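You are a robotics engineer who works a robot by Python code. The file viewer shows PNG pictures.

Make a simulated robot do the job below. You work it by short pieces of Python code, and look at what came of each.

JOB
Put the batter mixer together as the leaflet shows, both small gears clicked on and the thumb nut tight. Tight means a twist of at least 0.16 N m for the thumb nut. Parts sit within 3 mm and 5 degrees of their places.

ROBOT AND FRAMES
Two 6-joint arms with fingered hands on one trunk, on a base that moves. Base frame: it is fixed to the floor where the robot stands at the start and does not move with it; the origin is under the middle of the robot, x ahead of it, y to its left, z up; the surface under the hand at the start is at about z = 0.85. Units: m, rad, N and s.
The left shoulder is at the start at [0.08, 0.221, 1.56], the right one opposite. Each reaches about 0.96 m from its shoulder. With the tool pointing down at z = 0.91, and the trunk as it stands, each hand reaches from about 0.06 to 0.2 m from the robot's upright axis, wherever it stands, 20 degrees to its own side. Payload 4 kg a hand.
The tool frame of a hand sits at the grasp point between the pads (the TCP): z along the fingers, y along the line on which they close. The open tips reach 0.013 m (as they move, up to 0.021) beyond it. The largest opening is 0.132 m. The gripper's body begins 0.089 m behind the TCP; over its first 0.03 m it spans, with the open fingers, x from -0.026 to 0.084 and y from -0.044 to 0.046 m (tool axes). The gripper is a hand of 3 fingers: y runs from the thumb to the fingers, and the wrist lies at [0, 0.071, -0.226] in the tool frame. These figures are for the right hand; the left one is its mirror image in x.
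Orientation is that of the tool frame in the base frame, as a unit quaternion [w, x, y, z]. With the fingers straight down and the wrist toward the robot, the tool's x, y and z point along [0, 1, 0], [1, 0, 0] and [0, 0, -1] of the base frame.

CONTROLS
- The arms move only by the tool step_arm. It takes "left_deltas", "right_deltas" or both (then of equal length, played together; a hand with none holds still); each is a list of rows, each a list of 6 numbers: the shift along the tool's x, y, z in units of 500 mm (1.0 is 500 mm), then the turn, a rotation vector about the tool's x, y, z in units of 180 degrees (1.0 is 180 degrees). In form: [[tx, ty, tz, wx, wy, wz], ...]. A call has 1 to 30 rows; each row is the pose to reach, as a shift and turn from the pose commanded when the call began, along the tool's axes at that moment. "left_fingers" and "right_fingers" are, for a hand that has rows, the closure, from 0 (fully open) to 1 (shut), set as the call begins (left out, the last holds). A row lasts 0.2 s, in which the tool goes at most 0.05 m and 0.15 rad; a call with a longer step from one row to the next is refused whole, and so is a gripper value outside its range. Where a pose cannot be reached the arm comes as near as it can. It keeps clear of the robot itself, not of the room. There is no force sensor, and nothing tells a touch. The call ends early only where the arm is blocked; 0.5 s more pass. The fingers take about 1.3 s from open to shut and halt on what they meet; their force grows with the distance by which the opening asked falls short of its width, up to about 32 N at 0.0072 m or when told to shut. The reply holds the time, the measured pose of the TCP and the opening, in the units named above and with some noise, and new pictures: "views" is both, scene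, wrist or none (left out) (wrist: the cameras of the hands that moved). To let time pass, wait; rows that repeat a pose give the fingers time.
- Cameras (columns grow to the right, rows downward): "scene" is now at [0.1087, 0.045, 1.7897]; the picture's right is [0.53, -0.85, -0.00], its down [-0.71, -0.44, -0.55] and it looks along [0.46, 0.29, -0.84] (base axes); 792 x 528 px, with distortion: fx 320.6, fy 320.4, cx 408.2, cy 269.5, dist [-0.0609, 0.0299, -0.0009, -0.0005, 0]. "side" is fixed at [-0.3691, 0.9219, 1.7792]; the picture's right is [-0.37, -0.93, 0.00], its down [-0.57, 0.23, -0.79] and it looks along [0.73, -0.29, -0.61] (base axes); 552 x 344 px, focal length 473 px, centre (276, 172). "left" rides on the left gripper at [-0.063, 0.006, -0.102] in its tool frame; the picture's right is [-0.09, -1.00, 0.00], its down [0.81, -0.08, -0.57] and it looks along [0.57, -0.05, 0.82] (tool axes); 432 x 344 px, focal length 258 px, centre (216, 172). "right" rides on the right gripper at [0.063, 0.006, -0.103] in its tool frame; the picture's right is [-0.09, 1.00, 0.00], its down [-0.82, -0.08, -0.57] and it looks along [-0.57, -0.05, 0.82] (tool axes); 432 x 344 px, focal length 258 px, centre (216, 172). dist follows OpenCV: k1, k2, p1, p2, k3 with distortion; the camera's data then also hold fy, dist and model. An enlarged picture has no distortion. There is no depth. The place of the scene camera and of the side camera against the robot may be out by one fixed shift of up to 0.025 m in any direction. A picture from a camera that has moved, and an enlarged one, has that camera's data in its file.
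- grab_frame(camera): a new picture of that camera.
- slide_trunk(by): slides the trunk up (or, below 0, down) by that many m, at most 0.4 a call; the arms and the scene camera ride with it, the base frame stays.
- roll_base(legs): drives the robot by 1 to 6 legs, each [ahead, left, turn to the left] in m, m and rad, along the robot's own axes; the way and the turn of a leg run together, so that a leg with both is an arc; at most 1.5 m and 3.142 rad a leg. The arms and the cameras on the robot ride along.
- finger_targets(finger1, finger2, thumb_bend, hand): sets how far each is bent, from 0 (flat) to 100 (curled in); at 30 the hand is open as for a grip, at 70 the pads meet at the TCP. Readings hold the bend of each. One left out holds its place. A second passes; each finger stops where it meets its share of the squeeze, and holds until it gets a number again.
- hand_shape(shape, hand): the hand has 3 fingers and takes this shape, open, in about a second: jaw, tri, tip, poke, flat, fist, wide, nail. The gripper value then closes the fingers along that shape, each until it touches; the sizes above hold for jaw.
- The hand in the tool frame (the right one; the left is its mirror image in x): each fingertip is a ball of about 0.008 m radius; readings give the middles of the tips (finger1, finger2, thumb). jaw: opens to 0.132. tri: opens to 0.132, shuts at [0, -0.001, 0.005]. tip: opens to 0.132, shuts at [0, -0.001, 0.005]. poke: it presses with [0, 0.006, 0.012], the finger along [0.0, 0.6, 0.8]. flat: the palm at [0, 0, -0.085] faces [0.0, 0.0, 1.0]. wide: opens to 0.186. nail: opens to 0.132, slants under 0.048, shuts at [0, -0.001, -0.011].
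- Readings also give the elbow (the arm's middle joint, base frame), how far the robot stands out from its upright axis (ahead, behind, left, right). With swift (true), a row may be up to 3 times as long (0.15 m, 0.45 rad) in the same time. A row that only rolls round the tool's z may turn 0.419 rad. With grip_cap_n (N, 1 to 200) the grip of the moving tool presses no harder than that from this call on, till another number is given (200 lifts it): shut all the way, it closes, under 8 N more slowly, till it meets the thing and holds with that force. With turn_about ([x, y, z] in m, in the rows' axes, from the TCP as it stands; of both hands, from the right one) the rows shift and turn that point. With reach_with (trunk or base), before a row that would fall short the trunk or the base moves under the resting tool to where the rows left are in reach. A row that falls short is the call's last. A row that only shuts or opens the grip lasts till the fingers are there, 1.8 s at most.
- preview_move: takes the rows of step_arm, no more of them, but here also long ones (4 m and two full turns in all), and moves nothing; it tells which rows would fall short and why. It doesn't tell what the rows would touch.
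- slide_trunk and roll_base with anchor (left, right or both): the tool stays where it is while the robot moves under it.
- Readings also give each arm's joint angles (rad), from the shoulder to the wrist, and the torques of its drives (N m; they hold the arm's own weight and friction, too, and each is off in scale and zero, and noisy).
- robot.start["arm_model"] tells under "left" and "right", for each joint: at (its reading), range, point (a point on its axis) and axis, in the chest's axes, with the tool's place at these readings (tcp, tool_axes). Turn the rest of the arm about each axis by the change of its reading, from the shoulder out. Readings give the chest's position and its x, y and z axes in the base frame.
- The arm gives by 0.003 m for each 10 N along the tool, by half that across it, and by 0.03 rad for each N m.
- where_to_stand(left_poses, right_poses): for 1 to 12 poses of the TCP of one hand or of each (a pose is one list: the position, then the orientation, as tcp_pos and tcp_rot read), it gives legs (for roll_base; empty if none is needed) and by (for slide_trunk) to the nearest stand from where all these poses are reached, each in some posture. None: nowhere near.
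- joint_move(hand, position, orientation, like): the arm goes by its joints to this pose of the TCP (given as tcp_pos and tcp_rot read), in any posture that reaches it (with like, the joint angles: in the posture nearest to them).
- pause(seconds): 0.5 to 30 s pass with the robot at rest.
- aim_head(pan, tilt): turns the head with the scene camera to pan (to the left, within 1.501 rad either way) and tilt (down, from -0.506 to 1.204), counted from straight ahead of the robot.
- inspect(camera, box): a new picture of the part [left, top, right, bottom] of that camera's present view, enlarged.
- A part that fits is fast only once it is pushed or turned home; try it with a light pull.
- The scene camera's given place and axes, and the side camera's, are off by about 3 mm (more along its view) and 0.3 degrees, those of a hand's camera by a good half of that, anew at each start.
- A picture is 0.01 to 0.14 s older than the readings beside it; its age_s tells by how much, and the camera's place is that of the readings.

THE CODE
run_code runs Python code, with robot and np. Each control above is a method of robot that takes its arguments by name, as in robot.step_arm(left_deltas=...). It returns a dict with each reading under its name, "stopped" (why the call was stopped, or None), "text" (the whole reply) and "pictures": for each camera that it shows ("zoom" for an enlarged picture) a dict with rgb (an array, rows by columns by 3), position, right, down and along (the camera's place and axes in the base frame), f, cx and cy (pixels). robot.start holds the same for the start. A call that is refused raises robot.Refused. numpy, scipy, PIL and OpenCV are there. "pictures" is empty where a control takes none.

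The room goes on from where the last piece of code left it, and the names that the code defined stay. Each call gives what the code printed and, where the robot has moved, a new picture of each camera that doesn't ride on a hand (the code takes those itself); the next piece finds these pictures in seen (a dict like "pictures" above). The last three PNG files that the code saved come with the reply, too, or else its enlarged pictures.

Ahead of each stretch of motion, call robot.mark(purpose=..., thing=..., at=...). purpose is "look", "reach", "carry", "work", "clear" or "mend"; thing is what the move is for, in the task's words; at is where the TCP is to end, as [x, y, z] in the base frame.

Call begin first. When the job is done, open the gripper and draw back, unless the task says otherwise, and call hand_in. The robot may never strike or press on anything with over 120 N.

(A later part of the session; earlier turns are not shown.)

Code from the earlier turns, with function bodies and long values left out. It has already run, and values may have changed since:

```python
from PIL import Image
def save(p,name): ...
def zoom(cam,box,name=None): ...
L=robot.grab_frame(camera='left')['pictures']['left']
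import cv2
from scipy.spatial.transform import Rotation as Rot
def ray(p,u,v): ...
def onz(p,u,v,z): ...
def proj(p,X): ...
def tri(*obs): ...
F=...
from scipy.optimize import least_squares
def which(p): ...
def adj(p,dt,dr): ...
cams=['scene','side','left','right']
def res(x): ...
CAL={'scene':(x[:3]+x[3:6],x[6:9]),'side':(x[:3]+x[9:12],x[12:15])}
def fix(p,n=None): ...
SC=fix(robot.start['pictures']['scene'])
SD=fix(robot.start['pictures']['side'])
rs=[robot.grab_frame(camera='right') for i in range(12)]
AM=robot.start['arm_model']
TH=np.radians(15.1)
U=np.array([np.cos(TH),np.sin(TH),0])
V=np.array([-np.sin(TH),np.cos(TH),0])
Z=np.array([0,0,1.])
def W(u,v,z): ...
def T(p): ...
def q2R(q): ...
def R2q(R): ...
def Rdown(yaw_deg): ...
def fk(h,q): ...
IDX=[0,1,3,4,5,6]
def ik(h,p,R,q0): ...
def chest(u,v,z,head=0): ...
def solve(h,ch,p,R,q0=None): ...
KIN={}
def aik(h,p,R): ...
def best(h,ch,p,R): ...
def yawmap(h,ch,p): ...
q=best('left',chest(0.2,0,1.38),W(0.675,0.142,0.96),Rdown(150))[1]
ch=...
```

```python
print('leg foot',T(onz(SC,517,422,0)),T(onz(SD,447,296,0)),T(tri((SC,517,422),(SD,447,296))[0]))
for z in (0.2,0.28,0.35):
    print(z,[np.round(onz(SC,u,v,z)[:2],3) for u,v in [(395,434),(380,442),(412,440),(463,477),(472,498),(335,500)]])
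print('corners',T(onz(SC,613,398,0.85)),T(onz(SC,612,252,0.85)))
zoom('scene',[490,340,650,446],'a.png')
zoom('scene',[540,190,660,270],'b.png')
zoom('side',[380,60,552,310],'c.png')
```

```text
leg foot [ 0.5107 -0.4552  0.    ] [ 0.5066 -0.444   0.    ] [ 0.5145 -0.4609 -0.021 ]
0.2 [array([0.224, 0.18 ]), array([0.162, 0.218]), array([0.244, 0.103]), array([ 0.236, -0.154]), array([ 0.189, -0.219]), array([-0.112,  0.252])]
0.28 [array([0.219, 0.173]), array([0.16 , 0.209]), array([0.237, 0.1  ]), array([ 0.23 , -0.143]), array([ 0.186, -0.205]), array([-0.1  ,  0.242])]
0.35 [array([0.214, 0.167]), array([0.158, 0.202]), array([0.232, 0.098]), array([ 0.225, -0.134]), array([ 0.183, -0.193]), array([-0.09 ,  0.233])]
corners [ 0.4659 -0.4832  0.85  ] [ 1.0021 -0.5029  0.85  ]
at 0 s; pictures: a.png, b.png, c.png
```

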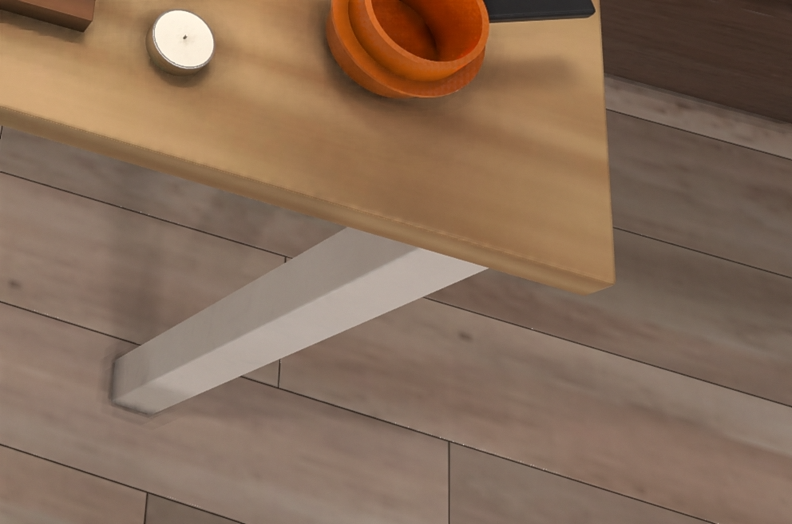

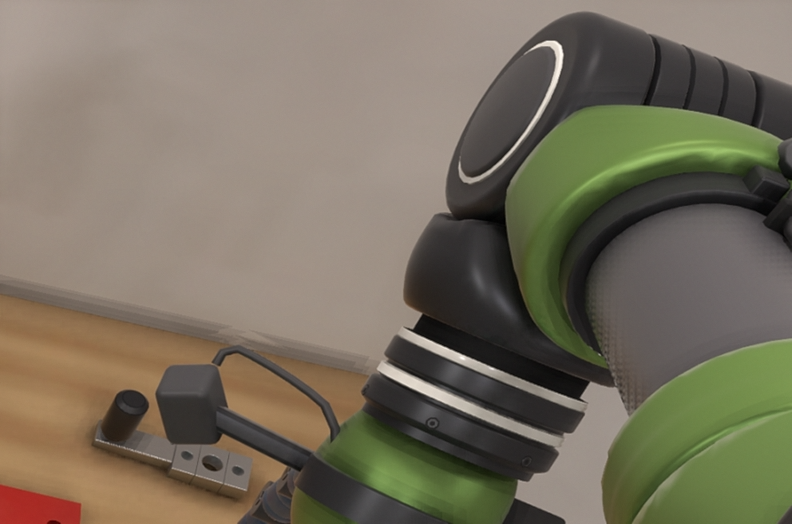

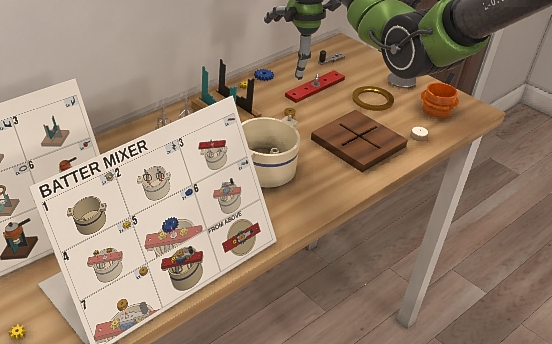

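```python
from scipy.spatial.transform import Slerp
from scipy.interpolate import PchipInterpolator
ST=dict(robot.start); LOG=[]
def upd(r):
    global ST
    ST={**ST,**{k:v for k,v in r.items() if k not in('pictures','text')}}; LOG.append({k:v for k,v in r.items() if k!='pictures'})
    if r.get('stopped'): print('STOPPED',r['stopped'])
    return r
def pose(h): return np.array(ST[h+'_tcp_pos'],float),q2R(ST[h+'_tcp_rot'])
def curch(): 
    Rc=np.array(ST['chest axes']).T; u_,_,vt=np.linalg.svd(Rc); return np.array(ST['chest position'],float),u_@vt
def yawof(R): return (np.degrees(np.arctan2(R[1,1],R[0,1])-TH))%360
def show(h):
    p,R=pose(h); print(h,'T',T(p),'yaw %.2f'%yawof(R),'z-axis',T(R[:,2]),'gap',ST[h+'_finger_gap'],'q',np.round(ST[h+'_joint angles'],2))
def torows(p0,R0,path):
    return [[float(a) for a in np.concatenate([R0.T@(p-p0)/0.5,Rot.from_matrix(R0.T@R).as_rotvec()/np.pi])] for p,R in path]
def segrect(P,o,e1,l1,e2,l2):
    d=P-o; a=np.clip(d@e1,0,l1); b=np.clip(d@e2,0,l2); return np.linalg.norm(d-a[:,None]*e1-b[:,None]*e2,axis=1)
_e=np.array([0.155,0,0.263]); _l=np.linalg.norm(_e)
def clear(h,ch,q):
    c,Rc=ch; p,R,pts,_=fk(h,q); w=lambda x:T(Rc@x+c); S=[]
    for a,b,r in[(pts[1],pts[3],.07),(pts[3],pts[5],.055),(pts[5],p+R@[0,0,-.14],.05),(p+R@[0,0,-.14],p+R@[0,0,-.10],.042)]:
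        S+=[(w(a+(b-a)*t),r) for t in np.linspace(0,1,8)]
    S+=[(w(pts[5]),.065),(w(p+R@[0.065 if h=='right' else -0.065,.006,-.11]),.025)]+[(w(p+R@[0,y,z]),.025) for y,z in[(.045,-.05),(-.045,-.05),(.02,-.01),(-.02,-.01)]]
    P=np.array([s[0] for s in S]); r=np.array([s[1] for s in S])
    return dict(leaf=float((segrect(P,np.array([.489,.287,.85]),np.array([0,1.,0]),.422,_e/_l,_l)-r).min()),leaf2=float((segrect(P,np.array([.73,.486,.85]),np.array([0,1.,0]),.425,_e/_l,_l)-r).min()),wall=float((1.005-P[:,0]-r).min()))
def check(h,ch,path,verbose=False):
    mm=9; cl={}
    for p,R in path:
        m,q=best(h,ch,p,R); mm=min(mm,m)
        if q is None: continue
        c=clear(h,ch,q)
        for k in c: cl[k]=round(min(cl.get(k,9),c[k]),3)
        if verbose: print(T(p),round(yawof(R)),np.round(q,2),round(m,2))
    return round(mm,3),cl
A=chest(0.25,-0.02,1.43,5)
for nm,p,y in[('b1',W(.876,.2746,.945),240),('b2',W(.876,.2085,.945),240),('sL',W(.669,.177,.95),240),('sL+',W(.669,.177,1.05),240),('sR',W(.681,.107,.95),240),('sR+',W(.681,.107,1.05),240),('H0',W(.66,.11,1.08),235),('gB',W(.602,.786,.862),180),('gB+',W(.602,.786,.95),180)]:
    print(nm,check('left',A,[(p,Rdown(y))]),yawmap('left',A,p))
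B=chest(0.21,-0.19,1.40,15)
for nm,p,y in[('bridge',W(.838,-.196,.862),180),('gA',W(.9555,-.052,.862),110),('blue',W(.9617,-.128,.862),110),('crank',W(.909,-.358,.862),173),('nut',W(.789,-.051,.862),180),('bowl',W(.675,.142,.96),189),('bowl+',W(.675,.142,1.03),189)]:
    print(nm,check('right',B,[(p,Rdown(y))]),yawmap('right',B,p))
print(ST['left_tcp_rot'],ST['left_tcp_pos'])
```

```text
b1 (np.float64(0.534), {'leaf': 0.025, 'leaf2': 0.161, 'wall': 0.079}) ........+#########..#########++.....
b2 (np.float64(0.471), {'leaf': 0.066, 'leaf2': 0.224, 'wall': 0.079}) .......++########+.+########++......
sL (np.float64(0.232), {'leaf': 0.057, 'leaf2': 0.266, 'wall': 0.286}) .........++######..#######+.........
sL+ (np.float64(-0.004), {'leaf': 0.061, 'leaf2': 0.289, 'wall': 0.286}) ............+###+..+###+............
sR (np.float64(0.14), {'leaf': 0.127, 'leaf2': 0.329, 'wall': 0.274}) ........+#######..#######+..........
sR+ (np.float64(-0.073), {'leaf': 0.128, 'leaf2': 0.346, 'wall': 0.274}) ..........++###+..+###++............
H0 (np.float64(-0.115), {'leaf': 0.122, 'leaf2': 0.359, 'wall': 0.294}) ...........++##+..+##+..............
gB (np.float64(0.511), {'leaf': 0.026, 'leaf2': 0.077, 'wall': 0.332})                   ######.+######    
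gB+ (np.float64(0.589), {'leaf': 0.03, 'leaf2': 0.122, 'wall': 0.332})               ##########.+######### 
bridge (np.float64(0.301), {'leaf': 0.434, 'leaf2': 0.623, 'wall': 0.097}) .........+#########+.+#########+....
gA (-9, {})                  ###+.###           
blue (-9, {})               ######.+#####         
crank (np.float64(0.075), {'leaf': 0.594, 'leaf2': 0.77, 'wall': 0.026}) .....++###########.+##########++....
nut (np.float64(0.618), {'leaf': 0.282, 'leaf2': 0.488, 'wall': 0.146}) .........++##########+.##########++.
bowl (np.float64(0.556), {'leaf': 0.099, 'leaf2': 0.324, 'wall': 0.26}) ...      ...++#########+.+########++
bowl+ (np.float64(0.413), {'leaf': 0.107, 'leaf2': 0.335, 'wall': 0.26}) ..............++#######..+#######+..
[0.176, 0.685, 0.685, 0.175] [0.7293, 0.2219, 1.0836]
at 0 s; pictures: none, as the robot has not moved
```

```python
A=chest(0.25,-0.02,1.47,5)
for nm,p,y in[('b1',W(.876,.2746,.945),230),('b1+',W(.876,.2746,1.04),230),('sL+',W(.669,.177,1.05),230),('sR+',W(.681,.107,1.05),230),('H0',W(.67,.11,1.06),228)]:
    print(nm,check('left',A,[(p,Rdown(y))]),yawmap('left',A,p))
qL=best('left',A,W(.67,.11,1.06),Rdown(228))[1]; mR,qR=best('right',A,W(.70,-.24,1.10),Rdown(168)); print(qL,qR,mR)
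def ease(t): return t*t*(3-2*t)
def trap(n,r=0.25):
    t=(np.arange(n)+.5)/n; v=np.minimum(1,np.minimum(t,1-t)/r+0.08); s=np.cumsum(v); return s/s[-1]
def jpath(h,q1,n):
    c,Rc=curch(); q0=np.array(ST[h+'_joint angles'],float); p0,R0=pose(h); pf,Rf,_,_=fk(h,q0)
    dp=p0-(Rc@pf+c); out=[]; qs=[]
    for s in trap(n,0.15):
        q=q0+(q1-q0)*s; p,R,_,_=fk(h,q); out.append((Rc@p+c+dp,Rc@R)); qs.append(q)
    return out,qs
def steps(p0,R0,path):
    P=[(p0,R0)]+list(path)
    return max(np.linalg.norm(P[i+1][0]-P[i][0]) for i in range(len(path))),max(Rot.from_matrix(P[i][1].T@P[i+1][1]).magnitude() for i in range(len(path)))
pl,qsl=jpath('left',qL,28); pr,qsr=jpath('right',qR,28)
for h,pa,qs in(('left',pl,qsl),('right',pr,qsr)):
    print(h,steps(*pose(h),pa))
    for (p,R),q in list(zip(pa,qs))[::4]+[(pa[-1],qs[-1])]: print(T(p),round(yawof(R)),T(R[:,2]),{k:round(v,3) for k,v in clear(h,curch(),q).items()})
rowsL=torows(*pose('left'),pl); rowsR=torows(*pose('right'),pr)
print(robot.preview_move(left_deltas=rowsL,right_deltas=rowsR)['text'])
```

```text
b1 (np.float64(0.709), {'leaf': 0.028, 'leaf2': 0.151, 'wall': 0.075}) ......++##########+.##########++....
b1+ (np.float64(0.49), {'leaf': 0.057, 'leaf2': 0.154, 'wall': 0.075}) .........+########..+#######+.......
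sL+ (np.float64(0.18), {'leaf': 0.066, 'leaf2': 0.29, 'wall': 0.282}) ...........+####+..+####+...........
sR+ (np.float64(0.103), {'leaf': 0.126, 'leaf2': 0.348, 'wall': 0.27}) .........++####+..+####++...........
H0 (np.float64(0.091), {'leaf': 0.126, 'leaf2': 0.352, 'wall': 0.28}) ..........+####+..+####+............
[-0.5236  0.0614  0.      2.1896 -0.7095 -1.9166 -2.233 ] [ 0.0567 -0.0173  0.      2.4292 -0.1559 -1.7301 -2.9816] 0.020405219386650852
left (np.float64(0.01581525177125691), 0.10651966027426417)
[0.7607 0.0215 1.0839] 344 [ 0.4651 -0.134  -0.8751] {'leaf': 0.218, 'leaf2': 0.444, 'wall': 0.21}
[ 0.736  -0.0183  1.089 ] 324 [ 0.4565 -0.2608 -0.8506] {'leaf': 0.236, 'leaf2': 0.473, 'wall': 0.24}
[ 0.6891 -0.0593  1.096 ] 297 [ 0.3747 -0.383  -0.8443] {'leaf': 0.26, 'leaf2': 0.508, 'wall': 0.292}
[ 0.6317 -0.0825  1.1029] 272 [ 0.2486 -0.4263 -0.8697] {'leaf': 0.283, 'leaf2': 0.536, 'wall': 0.355}
[ 0.5711 -0.0855  1.1108] 250 [ 0.121  -0.3797 -0.9172] {'leaf': 0.297, 'leaf2': 0.56, 'wall': 0.406}
[ 0.5134 -0.0691  1.1222] 231 [ 0.0287 -0.2513 -0.9675] {'leaf': 0.306, 'leaf2': 0.579, 'wall': 0.445}
[ 0.4641 -0.0368  1.1395] 214 [-0.006  -0.0684 -0.9976] {'leaf': 0.313, 'leaf2': 0.594, 'wall': 0.483}
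[ 0.4495 -0.0231  1.147 ] 208 [-0.0039  0.0006 -1.    ] {'leaf': 0.315, 'leaf2': 0.598, 'wall': 0.495}
right (np.float64(0.02792098084526368), 0.13414155671942987)
[ 0.6283 -0.2799  1.078 ] 346 [ 0.0139  0.0111 -0.9998] {'leaf': 0.487, 'leaf2': 0.722, 'wall': 0.251}
[ 0.6674 -0.2744  1.0669] 2 [ 0.2009  0.2047 -0.958 ] {'leaf': 0.5, 'leaf2': 0.735, 'wall': 0.254}
[ 0.6772 -0.2694  1.0729] 27 [ 0.3042  0.4294 -0.8504] {'leaf': 0.529, 'leaf2': 0.743, 'wall': 0.281}
[ 0.6414 -0.2719  1.0892] 59 [ 0.2575  0.5675 -0.7821] {'leaf': 0.525, 'leaf2': 0.753, 'wall': 0.333}
[ 0.5718 -0.286   1.1076] 95 [ 0.135   0.5714 -0.8095] {'leaf': 0.542, 'leaf2': 0.787, 'wall': 0.407}
[ 0.4833 -0.3132  1.1306] 122 [ 0.0271  0.4159 -0.909 ] {'leaf': 0.587, 'leaf2': 0.847, 'wall': 0.48}
[ 0.3893 -0.3493  1.168 ] 142 [-0.009   0.122  -0.9925] {'leaf': 0.656, 'leaf2': 0.928, 'wall': 0.56}
[ 0.357  -0.3621  1.186 ] 148 [-0.004   0.0007 -1.    ] {'leaf': 0.684, 'leaf2': 0.958, 'wall': 0.589}
every row is in reach
left fingertips at the last pose, as now bent (base frame): [[0.376, 0.052, 1.143], [0.392, 0.034, 1.143], [0.493, 0.145, 1.143]]
right fingertips at the last pose, as now bent (base frame): [[0.359, -0.247, 1.182], [0.366, -0.224, 1.182], [0.505, -0.28, 1.183]]
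at 0 s; pictures: scene, side
```

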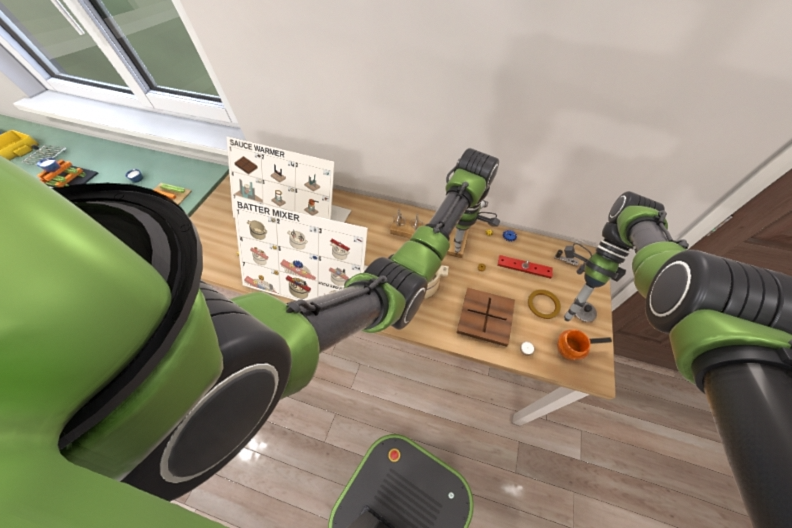

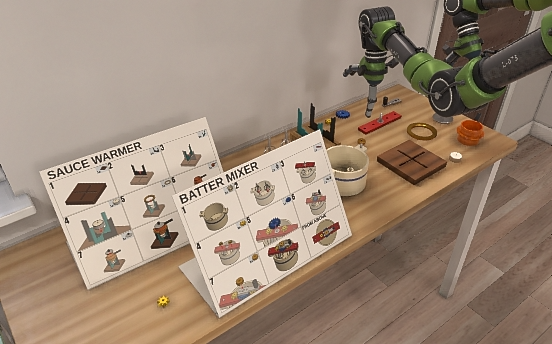

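```python
mR,qR=best('right',A,W(.70,-.24,1.10),Rdown(158))
pl,qsl=jpath('left',qL,25); pr,qsr=jpath('right',qR,25)
print(steps(*pose('left'),pl),steps(*pose('right'),pr))
robot.mark(purpose='reach',thing='first beater',at=W(.876,.2746,.945).tolist())
r=upd(robot.hand_shape(shape='tip',hand='left')); print(r['left_fingertips'],r['left_bend'])
r=upd(robot.step_arm(left_deltas=torows(*pose('left'),pl),right_deltas=torows(*pose('right'),pr),left_fingers=0.75,views='wrist'))
print(r['text']); show('left'); show('right')
print(T(pl[-1][0]),T(pr[-1][0]))
save(r['pictures']['left'],'a.png')
zoom('left',[116,100,316,260],'b.png')
```

```text
(np.float64(0.017798001505514062), 0.11931211924913845) (np.float64(0.03282767997458821), 0.14327949804841736)
[[-0.0118, 0.0733, 0.0053], [0.0121, 0.0738, 0.0044], [0.0, -0.0752, 0.0038]] [30.0, 30.0, 30.0]
time_s: 7.1
left_tcp_pos: [0.4375, 0.0923, 1.1455]
left_tcp_rot: [0.0, 0.918, -0.397, -0.003]
left_finger_gap: 0.0333
left_shape: tip
left_bend: [60.0, 60.0, 60.0]
left_fingertips: [[-0.0126, 0.0234, 0.0044], [0.0117, 0.0241, 0.0051], [-0.0002, -0.0243, 0.0039]]
left_joint angles: [-0.522, 0.065, 0.0, 2.182, -0.71, -1.913, -2.231]
left_joint torques: [-0.84, 8.03, -0.6, 5.87, -0.61, 0.1, -0.08]
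left_elbow: [0.1351, 0.1901, 1.1892]
right_tcp_pos: [0.4335, -0.2566, 1.1886]
right_tcp_rot: [0.001, -0.524, 0.852, 0.001]
right_finger_gap: 0.1319
right_shape: jaw
right_bend: [30.0, 30.0, 30.0]
right_fingertips: [[0.0124, 0.0736, 0.005], [-0.0117, 0.0739, 0.0045], [0.0002, -0.0746, 0.0039]]
right_joint angles: [0.017, -0.019, 0.0, 2.428, -0.286, -1.752, -2.838]
right_joint torques: [0.13, 7.61, -1.37, 5.94, -0.2, 0.26, -0.11]
right_elbow: [0.1127, -0.2211, 1.1855]
left joints allow a turn about the tool's z of: [0.873, -0.175]
right joints allow a turn about the tool's z of: [0.698, -0.175]
trunk travel left (down, up): [-0.813, 0.027]
robot x, y, heading: [0.0029, -0.0008, 0.001]
stands out: [0.515, 0.29, 0.318, 0.339]
chest position: [0.0027, -0.0013, 1.5611]
chest axes: [[1.0, 0.0, -0.0016], [0.0, 1.0, 0.0004], [0.0016, -0.0004, 1.0]]
head pan, tilt: [0.555, 0.988]
left T [ 0.4464 -0.0249  1.1455] yaw 208.13 z-axis [-0.0047  0.0037 -1.    ] gap 0.0333 q [-0.52  0.06  0.    2.18 -0.71 -1.91 -2.23]
right T [ 0.3517 -0.3607  1.1886] yaw 138.09 z-axis [ 0.0013  0.0025 -1.    ] gap 0.1319 q [ 0.02 -0.02  0.    2.43 -0.29 -1.75 -2.84]
[ 0.4495 -0.0231  1.147 ] [ 0.357  -0.3621  1.186 ]
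at 7 s; pictures: scene, side, a.png, b.png
```

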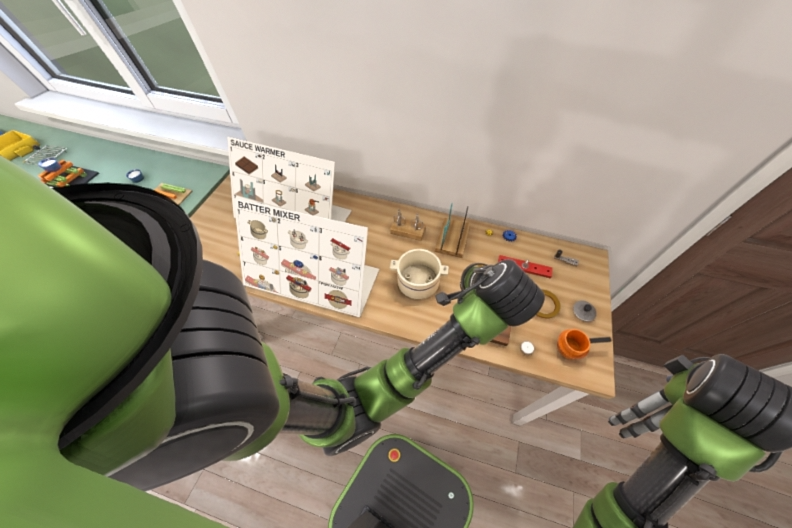

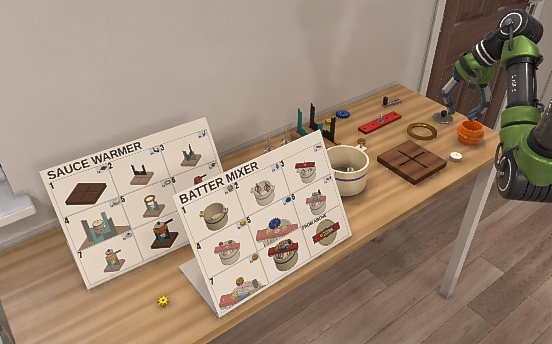

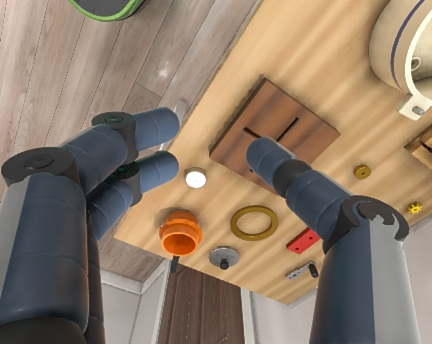

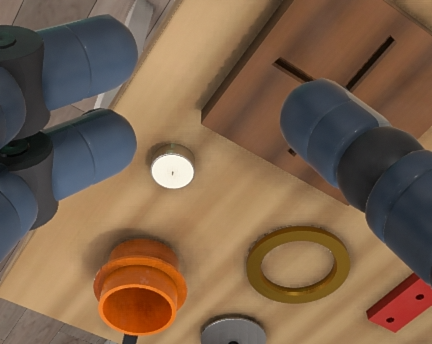

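```python
S5=zoom('scene',[376,240,466,300],'a.png')
S6=zoom('scene',[380,200,440,240],'b.png')
S7=zoom('scene',[312,280,366,316],'c.png')
print({k:v for k,v in S5.items() if k!='rgb'})
S8=zoom('scene',[545,240,590,270]); S9=zoom('scene',[465,215,555,275]); 
D5=zoom('side',[322,90,414,148]); D6=zoom('side',[305,138,397,196])
LA=zoom('left',[345,20,432,130]); LB=zoom('left',[270,150,432,290])
```

```text
{'position': array([0.1044, 0.0437, 1.7903]), 'right': array([ 0.527 , -0.8499, -0.0012]), 'down': array([-0.7106, -0.4399, -0.5492]), 'along': array([ 0.4662,  0.2902, -0.8357]), 'f': 2790.3, 'cx': 284.0, 'cy': 257.0, 'age_s': 0.035}
at 7 s; pictures: a.png, b.png, c.png
```

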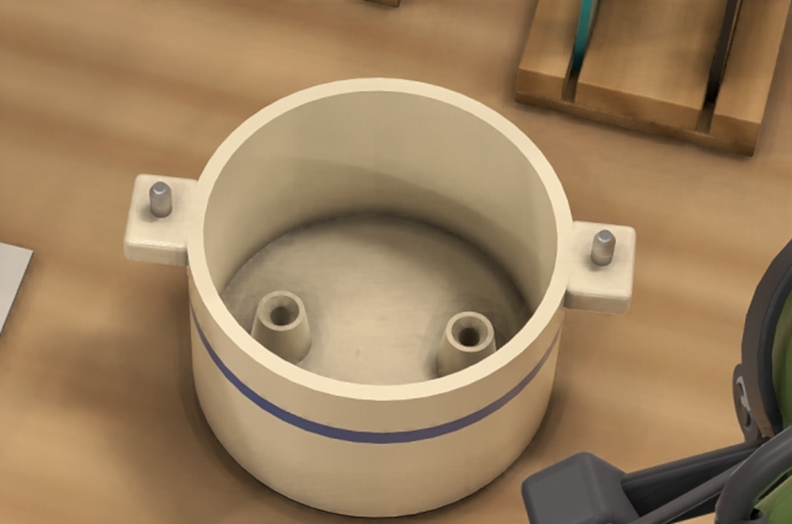

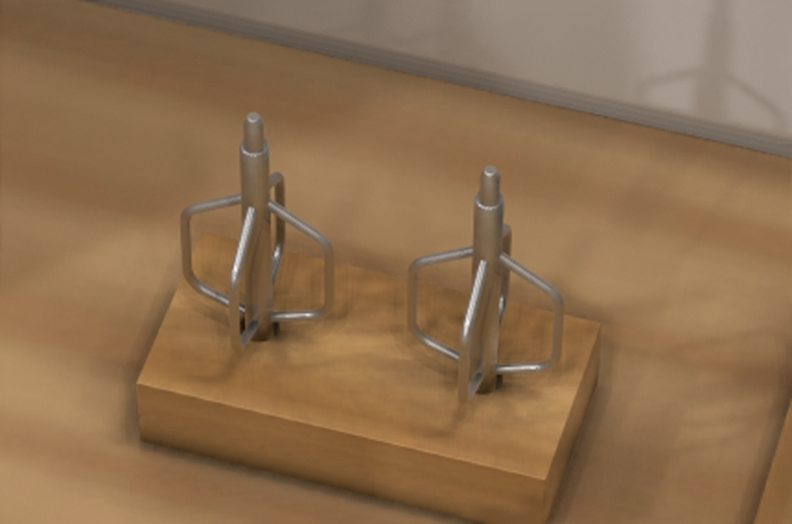

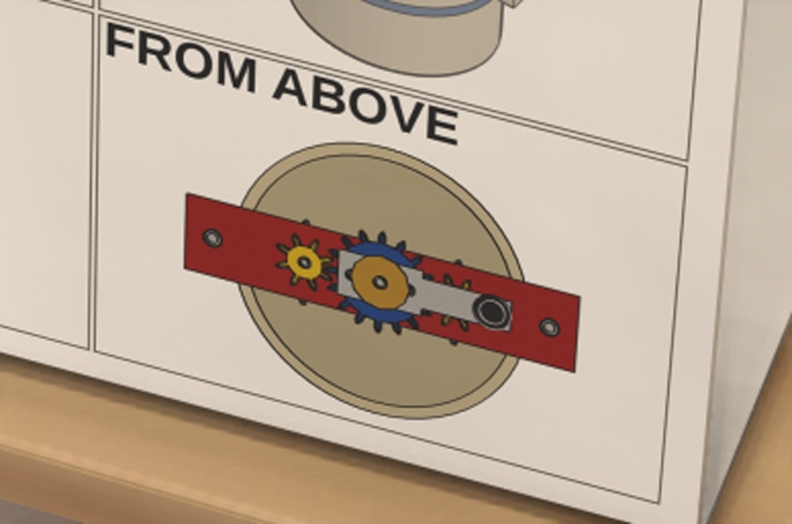

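```python
def legto(u,v,head):
    x0,y0,h0=ST['robot x, y, heading']; tg=W(u,v,0)[:2]; th=TH+np.radians(head)-h0
    d=tg-[x0,y0]; a=-(h0+th/2); d=np.array([[np.cos(a),-np.sin(a)],[np.sin(a),np.cos(a)]])@d/np.sinc(th/2/np.pi)
    return [float(d[0]),float(d[1]),float(th)]
A=chest(0.25,-0.02,1.56,5)
for nm,p,y in[('b1',W(.876,.2746,.945),207),('b2',W(.876,.2085,.945),207),('sL',W(.669,.177,.95),216),('sL+',W(.669,.177,1.05),216),('sR+',W(.681,.107,1.05),216)]:
    print(nm,check('left',A,[(p,Rdown(y))]))
leg=legto(0.25,-0.02,5); print(leg)
r=upd(robot.roll_base(legs=[leg])); print(r['text']); show('left')
L5=robot.grab_frame(camera='left')['pictures']['left']; save(L5,'a.png')
```

```text
b1 (np.float64(0.382), {'leaf': 0.045, 'leaf2': 0.131, 'wall': 0.064})
b2 (np.float64(0.534), {'leaf': 0.077, 'leaf2': 0.197, 'wall': 0.064})
sL (np.float64(0.734), {'leaf': 0.036, 'leaf2': 0.273, 'wall': 0.275})
sL+ (np.float64(0.471), {'leaf': 0.054, 'leaf2': 0.294, 'wall': 0.275})
sR+ (np.float64(0.453), {'leaf': 0.114, 'leaf2': 0.353, 'wall': 0.262})
[0.24934521171654442, 0.003270305778216903, 0.3498111796508602]
time_s: 9.9
left_tcp_pos: [0.6211, 0.2876, 1.1463]
left_tcp_rot: [0.001, 0.974, -0.229, -0.003]
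left_finger_gap: 0.0333
left_shape: tip
left_bend: [60.0, 60.0, 60.0]
left_fingertips: [[-0.0126, 0.0234, 0.0044], [0.0117, 0.0241, 0.0051], [-0.0002, -0.0243, 0.0039]]
left_joint angles: [-0.522, 0.063, 0.0, 2.183, -0.71, -1.913, -2.231]
left_joint torques: [0.72, 8.6, -0.41, 6.11, -0.51, 0.26, -0.09]
left_elbow: [0.3031, 0.2733, 1.19]
right_tcp_pos: [0.7396, -0.0414, 1.189]
right_tcp_rot: [0.002, -0.667, 0.745, 0.001]
right_finger_gap: 0.1319
right_shape: jaw
right_bend: [30.0, 30.0, 30.0]
right_fingertips: [[0.0124, 0.0736, 0.005], [-0.0117, 0.0739, 0.0045], [0.0002, -0.0746, 0.0039]]
right_joint angles: [0.017, -0.019, 0.0, 2.429, -0.286, -1.752, -2.838]
right_joint torques: [0.54, 8.96, -1.69, 5.28, -0.11, 0.41, -0.16]
right_elbow: [0.4272, -0.1211, 1.1825]
trunk travel left (down, up): [-0.813, 0.027]
robot x, y, heading: [0.2456, 0.0458, 0.359]
stands out: [0.514, 0.29, 0.318, 0.339]
chest position: [0.2459, 0.0475, 1.5607]
chest axes: [[0.9367, 0.3501, -0.0008], [-0.3501, 0.9367, 0.0004], [0.0009, -0.0001, 1.0]]
head pan, tilt: [0.555, 0.988]
left T [0.6746 0.1159 1.1463] yaw 228.44 z-axis [-0.0062  0.0011 -1.    ] gap 0.0333 q [-0.52  0.06  0.    2.18 -0.71 -1.91 -2.23]
at 10 s; pictures: scene, side, a.png
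```

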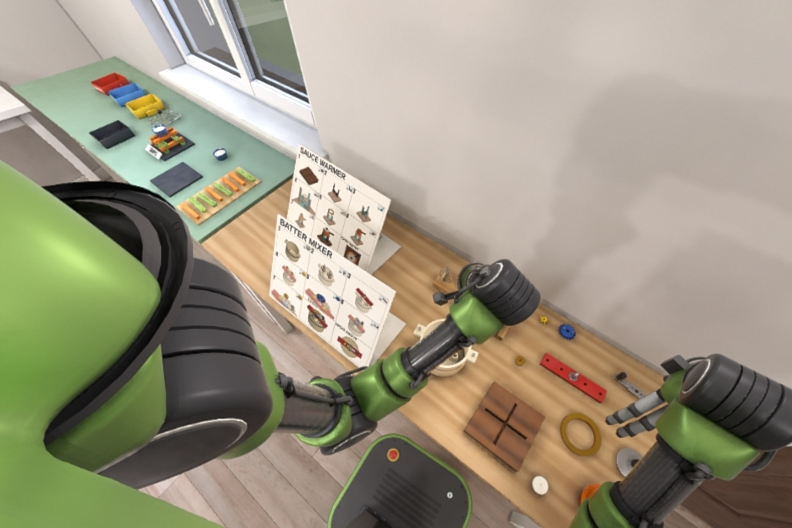

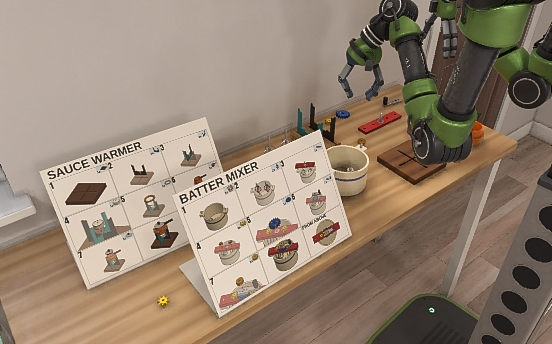

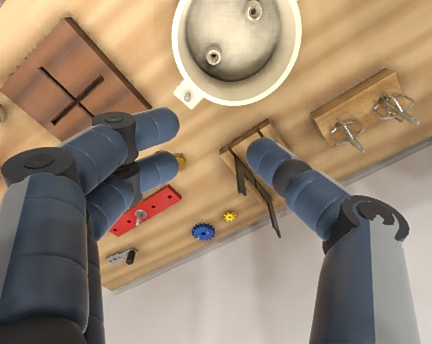

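```python
LC=zoom('left',[165,0,305,112],'a.png')
LD=zoom('left',[318,75,426,161],'b.png')
LE=zoom('left',[100,180,245,295],'c.png')
print({k:v for k,v in LC.items() if k!='rgb'})
p,R=pose('left'); print(R.T@(LC['position']-p), R.T@LC['along'],R.T@LC['right'])
for pic,st in ((L,robot.start),(LA,LOG[1])):
    p=np.array(st['left_tcp_pos']);R=q2R(st['left_tcp_rot']); print(R.T@(pic['position']-p), R.T@pic['along'],R.T@pic['right'])
```

```text
{'position': array([0.562 , 0.31  , 1.2486]), 'right': array([ 0.3604,  0.9329, -0.0029]), 'down': array([ 0.766 , -0.2941,  0.5717]), 'along': array([ 0.5324, -0.2083, -0.8205]), 'f': 791.7, 'cx': 157.6, 'cy': 528.3, 'age_s': 0.018}
[-0.0634  0.0066 -0.1019] [ 0.5738 -0.0535  0.8173] [-0.093  -0.9958  0.0001]
[-0.0649  0.0044 -0.1014] [ 0.5734 -0.056   0.8174] [-0.0934 -0.9956 -0.0027]
[-0.0623  0.0058 -0.1032] [ 0.5729 -0.0524  0.8179] [-0.0911 -0.9958  0.    ]
at 10 s; pictures: a.png, b.png, c.png
```

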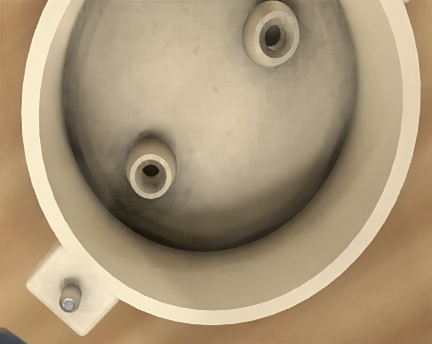

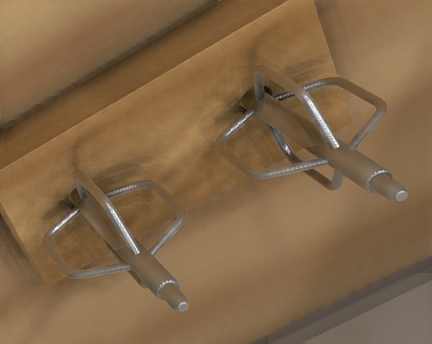

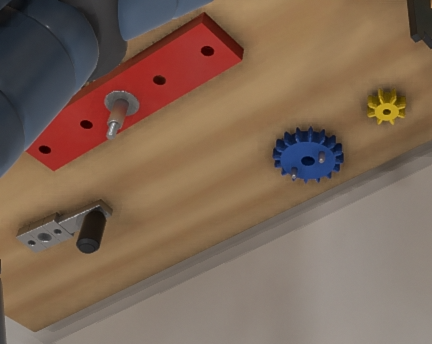

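```python
from scipy.ndimage import map_coordinates, gaussian_filter
def big(p,name,k=2,marks=None,box=None):
    im=np.asarray(p['rgb']).astype('uint8'); ox=oy=0
    if box is not None: ox,oy=box[0],box[1]; im=im[box[1]:box[3],box[0]:box[2]]
    im=cv2.resize(im,None,fx=k,fy=k,interpolation=cv2.INTER_CUBIC).copy()
    for m in (marks or []):
        m=np.atleast_2d(m)
        if len(m)==1: cv2.drawMarker(im,tuple(int(round(a)) for a in ((m[0]-[ox,oy])*k-.5)),(255,0,0),cv2.MARKER_CROSS,9,1)
        else:
            for a in m: cv2.circle(im,tuple(int(round(b*16)) for b in ((a-[ox,oy])*k-.5)),12,(255,0,255),-1,cv2.LINE_AA,4)
    Image.fromarray(im).save(name)
def circ(c,r,n=48,a0=0,a1=2*np.pi,ax=None):
    a=np.linspace(a0,a1,n,endpoint=False); e1,e2=np.array([1.,0,0]),np.array([0,1.,0])
    if ax is not None: e1=np.cross(e2,ax); e1/=np.linalg.norm(e1); e2=np.cross(ax,e1)
    return np.asarray(c)+r*(np.cos(a)[:,None]*e1+np.sin(a)[:,None]*e2)
def fitcirc(p,u,v,z,r,win=4,sign=0,n=72,a0=0,a1=2*np.pi,fixr=False,chan=None):
    im=np.asarray(p['rgb']).astype(float); g=gaussian_filter(im.mean(2) if chan is None else im@np.array(chan),0.8)
    c=onz(p,u,v,z)
    for it in range(4):
        P=proj(p,circ(c,r,n,a0,a1)); Q=proj(p,circ(c,r*1.02,n,a0,a1)); N=Q-P; N/=np.linalg.norm(N,axis=1)[:,None]
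        w=win if it<2 else max(2,win/2); t=np.arange(-w,w+.01,.25); S=P[:,None,:]+t[None,:,None]*N[:,None,:]
        I=map_coordinates(g,[S[...,1]-.5,S[...,0]-.5],order=1,mode='nearest'); G=np.gradient(I,axis=1); G=np.abs(G) if sign==0 else G*sign
        j=G.argmax(1); E=S[np.arange(n),j]; wt=np.sqrt(np.clip(G.max(1),0,None)/max(1e-6,np.median(G.max(1)))).clip(0,1.2)
        X=np.array([onz(p,a,b,z) for a,b in E]); px=np.linalg.norm(c-p['position'])/p['f']
        s=least_squares(lambda q:wt*(np.hypot(X[:,0]-q[0],X[:,1]-q[1])-(r if fixr else q[2]))/px,[c[0],c[1],r],loss='cauchy',f_scale=0.5,x_scale=1e-3)
        c=np.array([s.x[0],s.x[1],z]); r=r if fixr else s.x[2]
    uv=proj(p,c); return uv,c,r,E
PICS={}; OBS=[]
def add(name,p,u,v,sig=1.0,cam=None):
    OBS.append((name,p,cam or camof(p),float(u),float(v),sig))
def camof(p):
    if 'cam' in p: return p['cam']
    return which(p)
_zoom=zoom
def zoom(cam,box,name=None):
    p=dict(_zoom(cam,box,name)); p['cam']=cam; return p
def grab(cam,name=None):
    p=dict(robot.grab_frame(camera=cam)['pictures'][cam]); p['cam']=cam
    if name: save(p,name)
    return p
for n,o in F.items():
    for p,u,v in o: add(n,p,u,v,2.0 if n in('handle','ring') else 1.0)
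ms=[]
for n,p,u,v in[('sR',S5,469,330),('sL',S5,281,310),('sR',LC,150,177),('sL',LC,275,36),('sR',D6,272.5,185)]:
    uv,c,rr,E=fitcirc(fix(p) if which(p) in CAL else p,u,v,0.878,0.0087,win=3); print(n,uv,c,rr); add(n,p,*uv,0.7)
for n,p,u,v in[('pinL',S5,161,186),('pinR',S5,604,234),('pinR',LC,68,304),('pinR',D6,338,35),('b1',S6,253,117),('b2',S6,490,171),('b1',LD,402,196),('b2',LD,183.5,307),
 ('gearA',LE,386.5,112),('blue',LE,308,161),('h1',LE,207.5,51),('h2',LE,159.5,80),('h3',LE,86.5,124.5),('h4',LE,45,150),('ch0',LE,44.5,237),('ch1',LE,57.5,231.5),('ch2',LE,31.5,242.5),('knob',LE,87,245),('post',LE,111,137)]:
    add(n,p,u,v,1.0)
CC={}; PT={}
def cadj(p,cam,C):
    Rc=np.stack([p['right'],p['down'],p['along']],1); c=C[cam]; q=dict(p)
    q['position']=np.array(p['position'])+Rc@c[:3]+(C['sh'] if cam in('scene','side') else 0)
    Rn=Rc@Rot.from_rotvec(c[3:6]).as_matrix(); q['right'],q['down'],q['along']=Rn.T
    return q
def cal(p): return cadj(p,camof(p),CC)
EXTRA=[]
def BA(verbose=True,only=None):
    global CC,PT
    from collections import Counter
    cnt=Counter(o[0] for o in OBS); names=[n for n in cnt if cnt[n]>1]; ix={n:i for i,n in enumerate(names)}
    obs=[o for o in OBS if o[0] in ix]
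    keys=sorted({(o[2],)+tuple(np.round(o[1]['position'],4)) for o in obs if o[2]!='side'}); kx={k:i for i,k in enumerate(keys)}
    oi=np.array([ix[o[0]] for o in obs]); ci=np.array([cams.index(o[2]) for o in obs]); ki=np.array([kx.get((o[2],)+tuple(np.round(o[1]['position'],4)),-1) for o in obs])
    Rc=np.array([np.stack([o[1]['right'],o[1]['down'],o[1]['along']],1) for o in obs]); pos=np.array([o[1]['position'] for o in obs],float)
    xy=[]
    for o in obs:
        d=ray(o[1],o[3],o[4])[1]; d=np.linalg.solve(np.stack([o[1]['right'],o[1]['down'],o[1]['along']],1),d); xy.append(d[:2]/d[2])
    xy=np.array(xy); wf=np.array([o[1]['f']/o[5] for o in obs]); nk=len(keys); n0=27+6*nk
    def parts(x):
        C=x[3:27].reshape(4,6); K=np.vstack([x[27:n0].reshape(nk,6),np.zeros(6)]); X=x[n0:].reshape(-1,3)
        q=X[oi]-pos-np.where(ci[:,None]<2,x[:3],0)-K[ki,:3]; q=np.einsum('nji,nj->ni',Rc,q)-C[ci,:3]
        q=Rot.from_rotvec(-(C[ci,3:]+K[ki,3:])).apply(q); return C,K,X,(q[:,:2]/q[:,2:]-xy)*wf[:,None]
    def res(x):
        C,K,X,e=parts(x); sc=np.array([1,1,.55,.55])[:,None]*np.array([.002,.002,.004,.004,.004,.004])
        ex=[f({n:X[i] for n,i in ix.items()},C) for f in EXTRA]
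        return np.concatenate([x[:3]/.015,(C/sc).ravel(),(K[:-1]/np.array([KS[0]]*3+[KS[1]]*3)).ravel(),e.ravel()]+[np.atleast_1d(a) for a in ex])
    X0=[PT[n] if n in PT else tri(*[(o[1],o[3],o[4]) for o in obs if o[0]==n])[0] for n in names]
    s=least_squares(res,np.concatenate([np.zeros(n0)]+X0),x_scale=1e-3,loss='soft_l1',f_scale=2.)
    C,K,X,e=parts(s.x); CC={c:C[i] for i,c in enumerate(cams)}; CC['sh']=s.x[:3]; PT.update({n:X[i] for n,i in ix.items()})
    sd=np.sqrt(np.diag(np.linalg.inv(s.jac.T@s.jac)))
    if verbose:
        print('cost',round(s.cost,1),'n',len(obs),'sh',CC['sh']); print(C*1000); print('sd',sd[3:27].reshape(4,6)[2:]*1000); print('K rms',np.sqrt((K[:-1]**2).mean(0))*1000)
        for n,i in ix.items():
            if only is None or n in only: print(n,X[i],'T',T(X[i]),'sd',np.round(sd[n0+3*i:n0+3*i+3]*1000,1))
        print('outliers',[(o[0],o[2],np.round(a,1)) for o,a in zip(obs,e) if np.abs(a).max()>2.5])
    return K,keys
KS=[0.0004,0.0008]
BA();
```

```text
sR [469.9355 331.7144] [0.6291 0.2823 0.878 ] 0.009020221675785887
sL [281.1824 310.7166] [0.5991 0.348  0.878 ] 0.009026424635325105
sR [150.5532 176.853 ] [0.6273 0.2803 0.878 ] 0.009041826985852404
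sL [278.6624  34.3798] [0.5965 0.3471 0.878 ] 0.008186547094125007
sR [272.9175 184.8057] [0.6311 0.2817 0.878 ] 0.00795995474590009
cost 18.1 n 72 sh [ 0.01    0.004  -0.0092]
[[-0.3119  0.3516  3.5554  0.0546  2.4199 -2.7425]
 [ 0.1798 -0.7556 -0.8425 -1.1958  0.0963  4.3154]
 [ 0.9094  0.1319  0.3403 -0.7167  1.4043  0.171 ]
 [-0.1894  0.7689  1.6992 -1.243  -0.0476 -0.8095]]
sd [[0.7141 0.7888 1.3358 1.4469 1.6526 1.6816]
 [0.9447 1.0438 1.7982 2.2021 2.0809 2.1339]]
K rms [0.0397 0.068  0.0692 0.0875 0.1323 0.3261]
gearA [0.9354 0.198  0.8583] T [ 0.9547 -0.0525  0.8583] sd [1.7 0.7 2.6]
blue [0.9618 0.1263 0.8588] T [ 0.9615 -0.1287  0.8588] sd [1.9 0.9 2.7]
bluepin1 [0.9588 0.1395 0.8648] T [ 0.9621 -0.1151  0.8648] sd [1.9 0.9 2.7]
bluepin2 [0.967  0.1133 0.8649] T [ 0.9631 -0.1425  0.8649] sd [2.  1.  2.7]
nut [0.7745 0.1557 0.8614] T [ 0.7883 -0.0514  0.8614] sd [1.1 0.7 2.4]
h1 [0.8389 0.1059 0.8593] T [ 0.8375 -0.1163  0.8593] sd [1.3 0.8 2.5]
h2 [0.8507 0.0631 0.859 ] T [ 0.8378 -0.1607  0.859 ] sd [1.4 1.  2.6]
h3 [ 0.8696 -0.0064  0.859 ] T [ 0.8379 -0.2327  0.859 ] sd [1.5 1.3 2.7]
h4 [ 0.8812 -0.049   0.8589] T [ 0.838  -0.2768  0.8589] sd [1.6 1.5 2.8]
post [0.8598 0.0286 0.8909] T [ 0.8376 -0.1964  0.8909] sd [1.4 1.1 2.5]
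washer [0.8602 0.0283 0.8591] T [ 0.8379 -0.1967  0.8591] sd [1.5 1.1 2.7]
knob [ 0.9626 -0.0555  0.8848] T [ 0.9149 -0.3043  0.8848] sd [2.1 1.6 2.8]
ch1 [ 0.9697 -0.0972  0.8556] T [ 0.9109 -0.3464  0.8556] sd [2.2 1.8 3. ]
ch0 [ 0.9709 -0.1104  0.8564] T [ 0.9086 -0.3595  0.8564] sd [2.2 1.9 3. ]
ch2 [ 0.9727 -0.1237  0.8572] T [ 0.9069 -0.3729  0.8572] sd [2.3 2.  3.1]
b1 [0.7735 0.4928 0.9578] T [0.8751 0.2743 0.9578] sd [0.9 1.1 1.9]
b2 [0.7906 0.4289 0.9578] T [0.875  0.2081 0.9578] sd [0.9 0.9 1.9]
pinR [0.6463 0.2419 0.9513] T [0.687  0.0651 0.9513] sd [0.6 0.5 1.9]
wick [ 0.5805 -0.0843  0.8647] T [ 0.5385 -0.2326  0.8647] sd [1.1 1.3 2.4]
handle [ 0.7117 -0.2804  0.9032] T [ 0.614  -0.4562  0.9032] sd [1.8 2.8 3.4]
lidknob [ 0.7975 -0.2     0.8807] T [ 0.7179 -0.4008  0.8807] sd [2.6 2.5 4.6]
ring [ 0.7547 -0.0779  0.8565] T [ 0.7084 -0.2718  0.8565] sd [2.2 1.9 3.4]
sR [0.6283 0.2817 0.8777] T [0.68   0.1083 0.8777] sd [0.6 0.6 2.1]
sL [0.5978 0.348  0.8775] T [0.6678 0.1802 0.8775] sd [0.7 0.8 2.3]
outliers []
at 10 s; pictures: none, as the robot has not moved
```

```python
def zon(p,u,v,xy):
    o,d=ray(p,u,v); t=((np.asarray(xy)[:2]-o[:2])@d[:2])/(d[:2]@d[:2]); return o+t*d
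s6=cal(S6); ld=cal(LD)
for nm,(u,v) in dict(top=(253,117),shoulder=(254,148),wiretop=(256,205),wirebot=(260,312),holder=(262,333)).items(): print(nm,T(zon(s6,u,v,PT['b1'])))
for nm,(u,v) in dict(top=(402,196),shoulder=(380,182),wiretop=(338,157),holder=(252,101)).items(): print(nm,T(zon(ld,u,v,PT['b1'])))
print('wire corners b1',T(tri((s6,186,210),(ld,384,106))[0]),T(tri((s6,330,243),(ld,253,176))[0]))
print('wire corners b2',T(tri((s6,413,265),(ld,184,215))[0]),T(tri((s6,559,295),(ld,73,275))[0]))
s5=cal(S5); lc=cal(LC)
for z in (0.936,0.938,0.940):
    a=fitcirc(s5,380,236,z,0.069,win=5); b=fitcirc(lc,218,120,z,0.069,win=5,a0=-1.9,a1=1.2); print(z,T(a[1]),a[2],T(b[1]),b[2])
print('pinL',T(onz(s5,161,186,PT['pinR'][2])))
def spl(h,way,n,r=0.25,start=None):
    # smooth path through waypoints (p,yaw) with vertical tool; starts at the commanded pose
    p0,R0=start or CMD[h]; y0=yawof(R0); P=[np.append(p0,y0)]
    for p,y in way: P.append(np.append(p,P[-1][3]+(y-P[-1][3]+180)%360-180))
    P=np.array(P); d=np.linalg.norm(np.diff(P,axis=0)*[1,1,1,0.004],axis=1)+1e-6; t=np.concatenate([[0],np.cumsum(d)])/d.sum()
    f=PchipInterpolator(t,P); e0=Rot.from_matrix(R0@Rdown(y0).T).as_rotvec()
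    return [(f(s)[:3],Rot.from_rotvec(e0*(1-s)).as_matrix()@Rdown(f(s)[3])) for s in trap(n,r)]
CAMT={'left':np.array([-0.0634,0.0058,-0.1022]),'right':np.array([0.0632,0.0058,-0.1024])}
CMD={h:pose(h) for h in('left','right')}
def go(h,path,views='none',**kw):
    rows=torows(*CMD[h],path); a={h+'_deltas':rows}
    if 'fingers' in kw: a[h+'_fingers']=float(kw.pop('fingers'))
    r=upd(robot.step_arm(views=views,**a,**kw)); CMD[h]=path[-1]
    p,R=pose(h); print(h,'at',T(p),'err mm',np.round(T(p-path[-1][0])*1000,1),'rot err mrad',np.round(T(Rot.from_matrix(R@path[-1][1].T).as_rotvec())*1000,1),'gap',r[h+'_finger_gap'],'t',r['time_s'])
    return r
def tcpfor(h,X,yaw,off):
    return np.asarray(X)-Rdown(yaw)@np.asarray(off)
pre=tcpfor('left',[*PT['b1'][:2],0.99],207,[-0.006,0,0])
path=spl('left',[(W(.80,.21,1.085),214),(pre,207)],12)
print(steps(*CMD['left'],path),check('left',curch(),path))
```

```text
top [0.8751 0.2745 0.958 ]
shoulder [0.8751 0.2744 0.9461]
wiretop [0.8751 0.2744 0.9237]
wirebot [0.8752 0.2742 0.8797]
holder [0.8753 0.2738 0.8707]
top [0.8752 0.2741 0.9577]
shoulder [0.8753 0.274  0.9471]
wiretop [0.8755 0.2735 0.9258]
holder [0.8756 0.2734 0.8718]
wire corners b1 [0.8736 0.2942 0.9164] [0.8693 0.2508 0.9216]
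wire corners b2 [0.8767 0.2292 0.9121] [0.8732 0.1872 0.9172]
0.936 [0.6749 0.1442 0.936 ] 0.07036996050470404 [0.6707 0.1424 0.936 ] 0.06798574843057051
0.938 [0.6736 0.1439 0.938 ] 0.07020153630635206 [0.6704 0.1425 0.938 ] 0.06753755446716178
0.94 [0.6723 0.1436 0.94  ] 0.0700381649332289 [0.67   0.1425 0.94  ] 0.06716254391322692
pinL [0.6616 0.2231 0.9513]
(np.float64(0.032969526375703564), 0.04936080696623681) (np.float64(0.125), {'leaf': 0.069, 'leaf2': 0.139, 'wall': 0.062})
at 10 s; pictures: none, as the robot has not moved
```

```python
robot.mark(purpose='reach',thing='first beater',at=[*pre[:2].tolist(),0.9435])
r=go('left',path,fingers=0.8)
print(r['left_fingertips'])
L6=grab('left'); big(L6,'a.png',2,[proj(cal(L6),PT[n]) for n in('b1','b2')])
p,R=CMD['left']; print(R.T@(L6['position']-p), R.T@L6['along'],R.T@L6['right'])
LF=zoom('left',[140,60,290,180]); big(LF,'b.png',2)
```

```text
left at [0.8797 0.2701 0.9886] err mm [ 1.9  1.1 -1.4] rot err mrad [-5.9  2.2 -0. ] gap 0.0261 t 12.9
[[-0.0114, 0.0208, 0.0045], [0.012, 0.0212, 0.0051], [0.0002, -0.0224, 0.0039]]
[-0.0629  0.005  -0.1012] [ 0.574  -0.0516  0.8173] [-0.0908 -0.9958  0.001 ]
at 13 s; pictures: scene, side, a.png, b.png
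```

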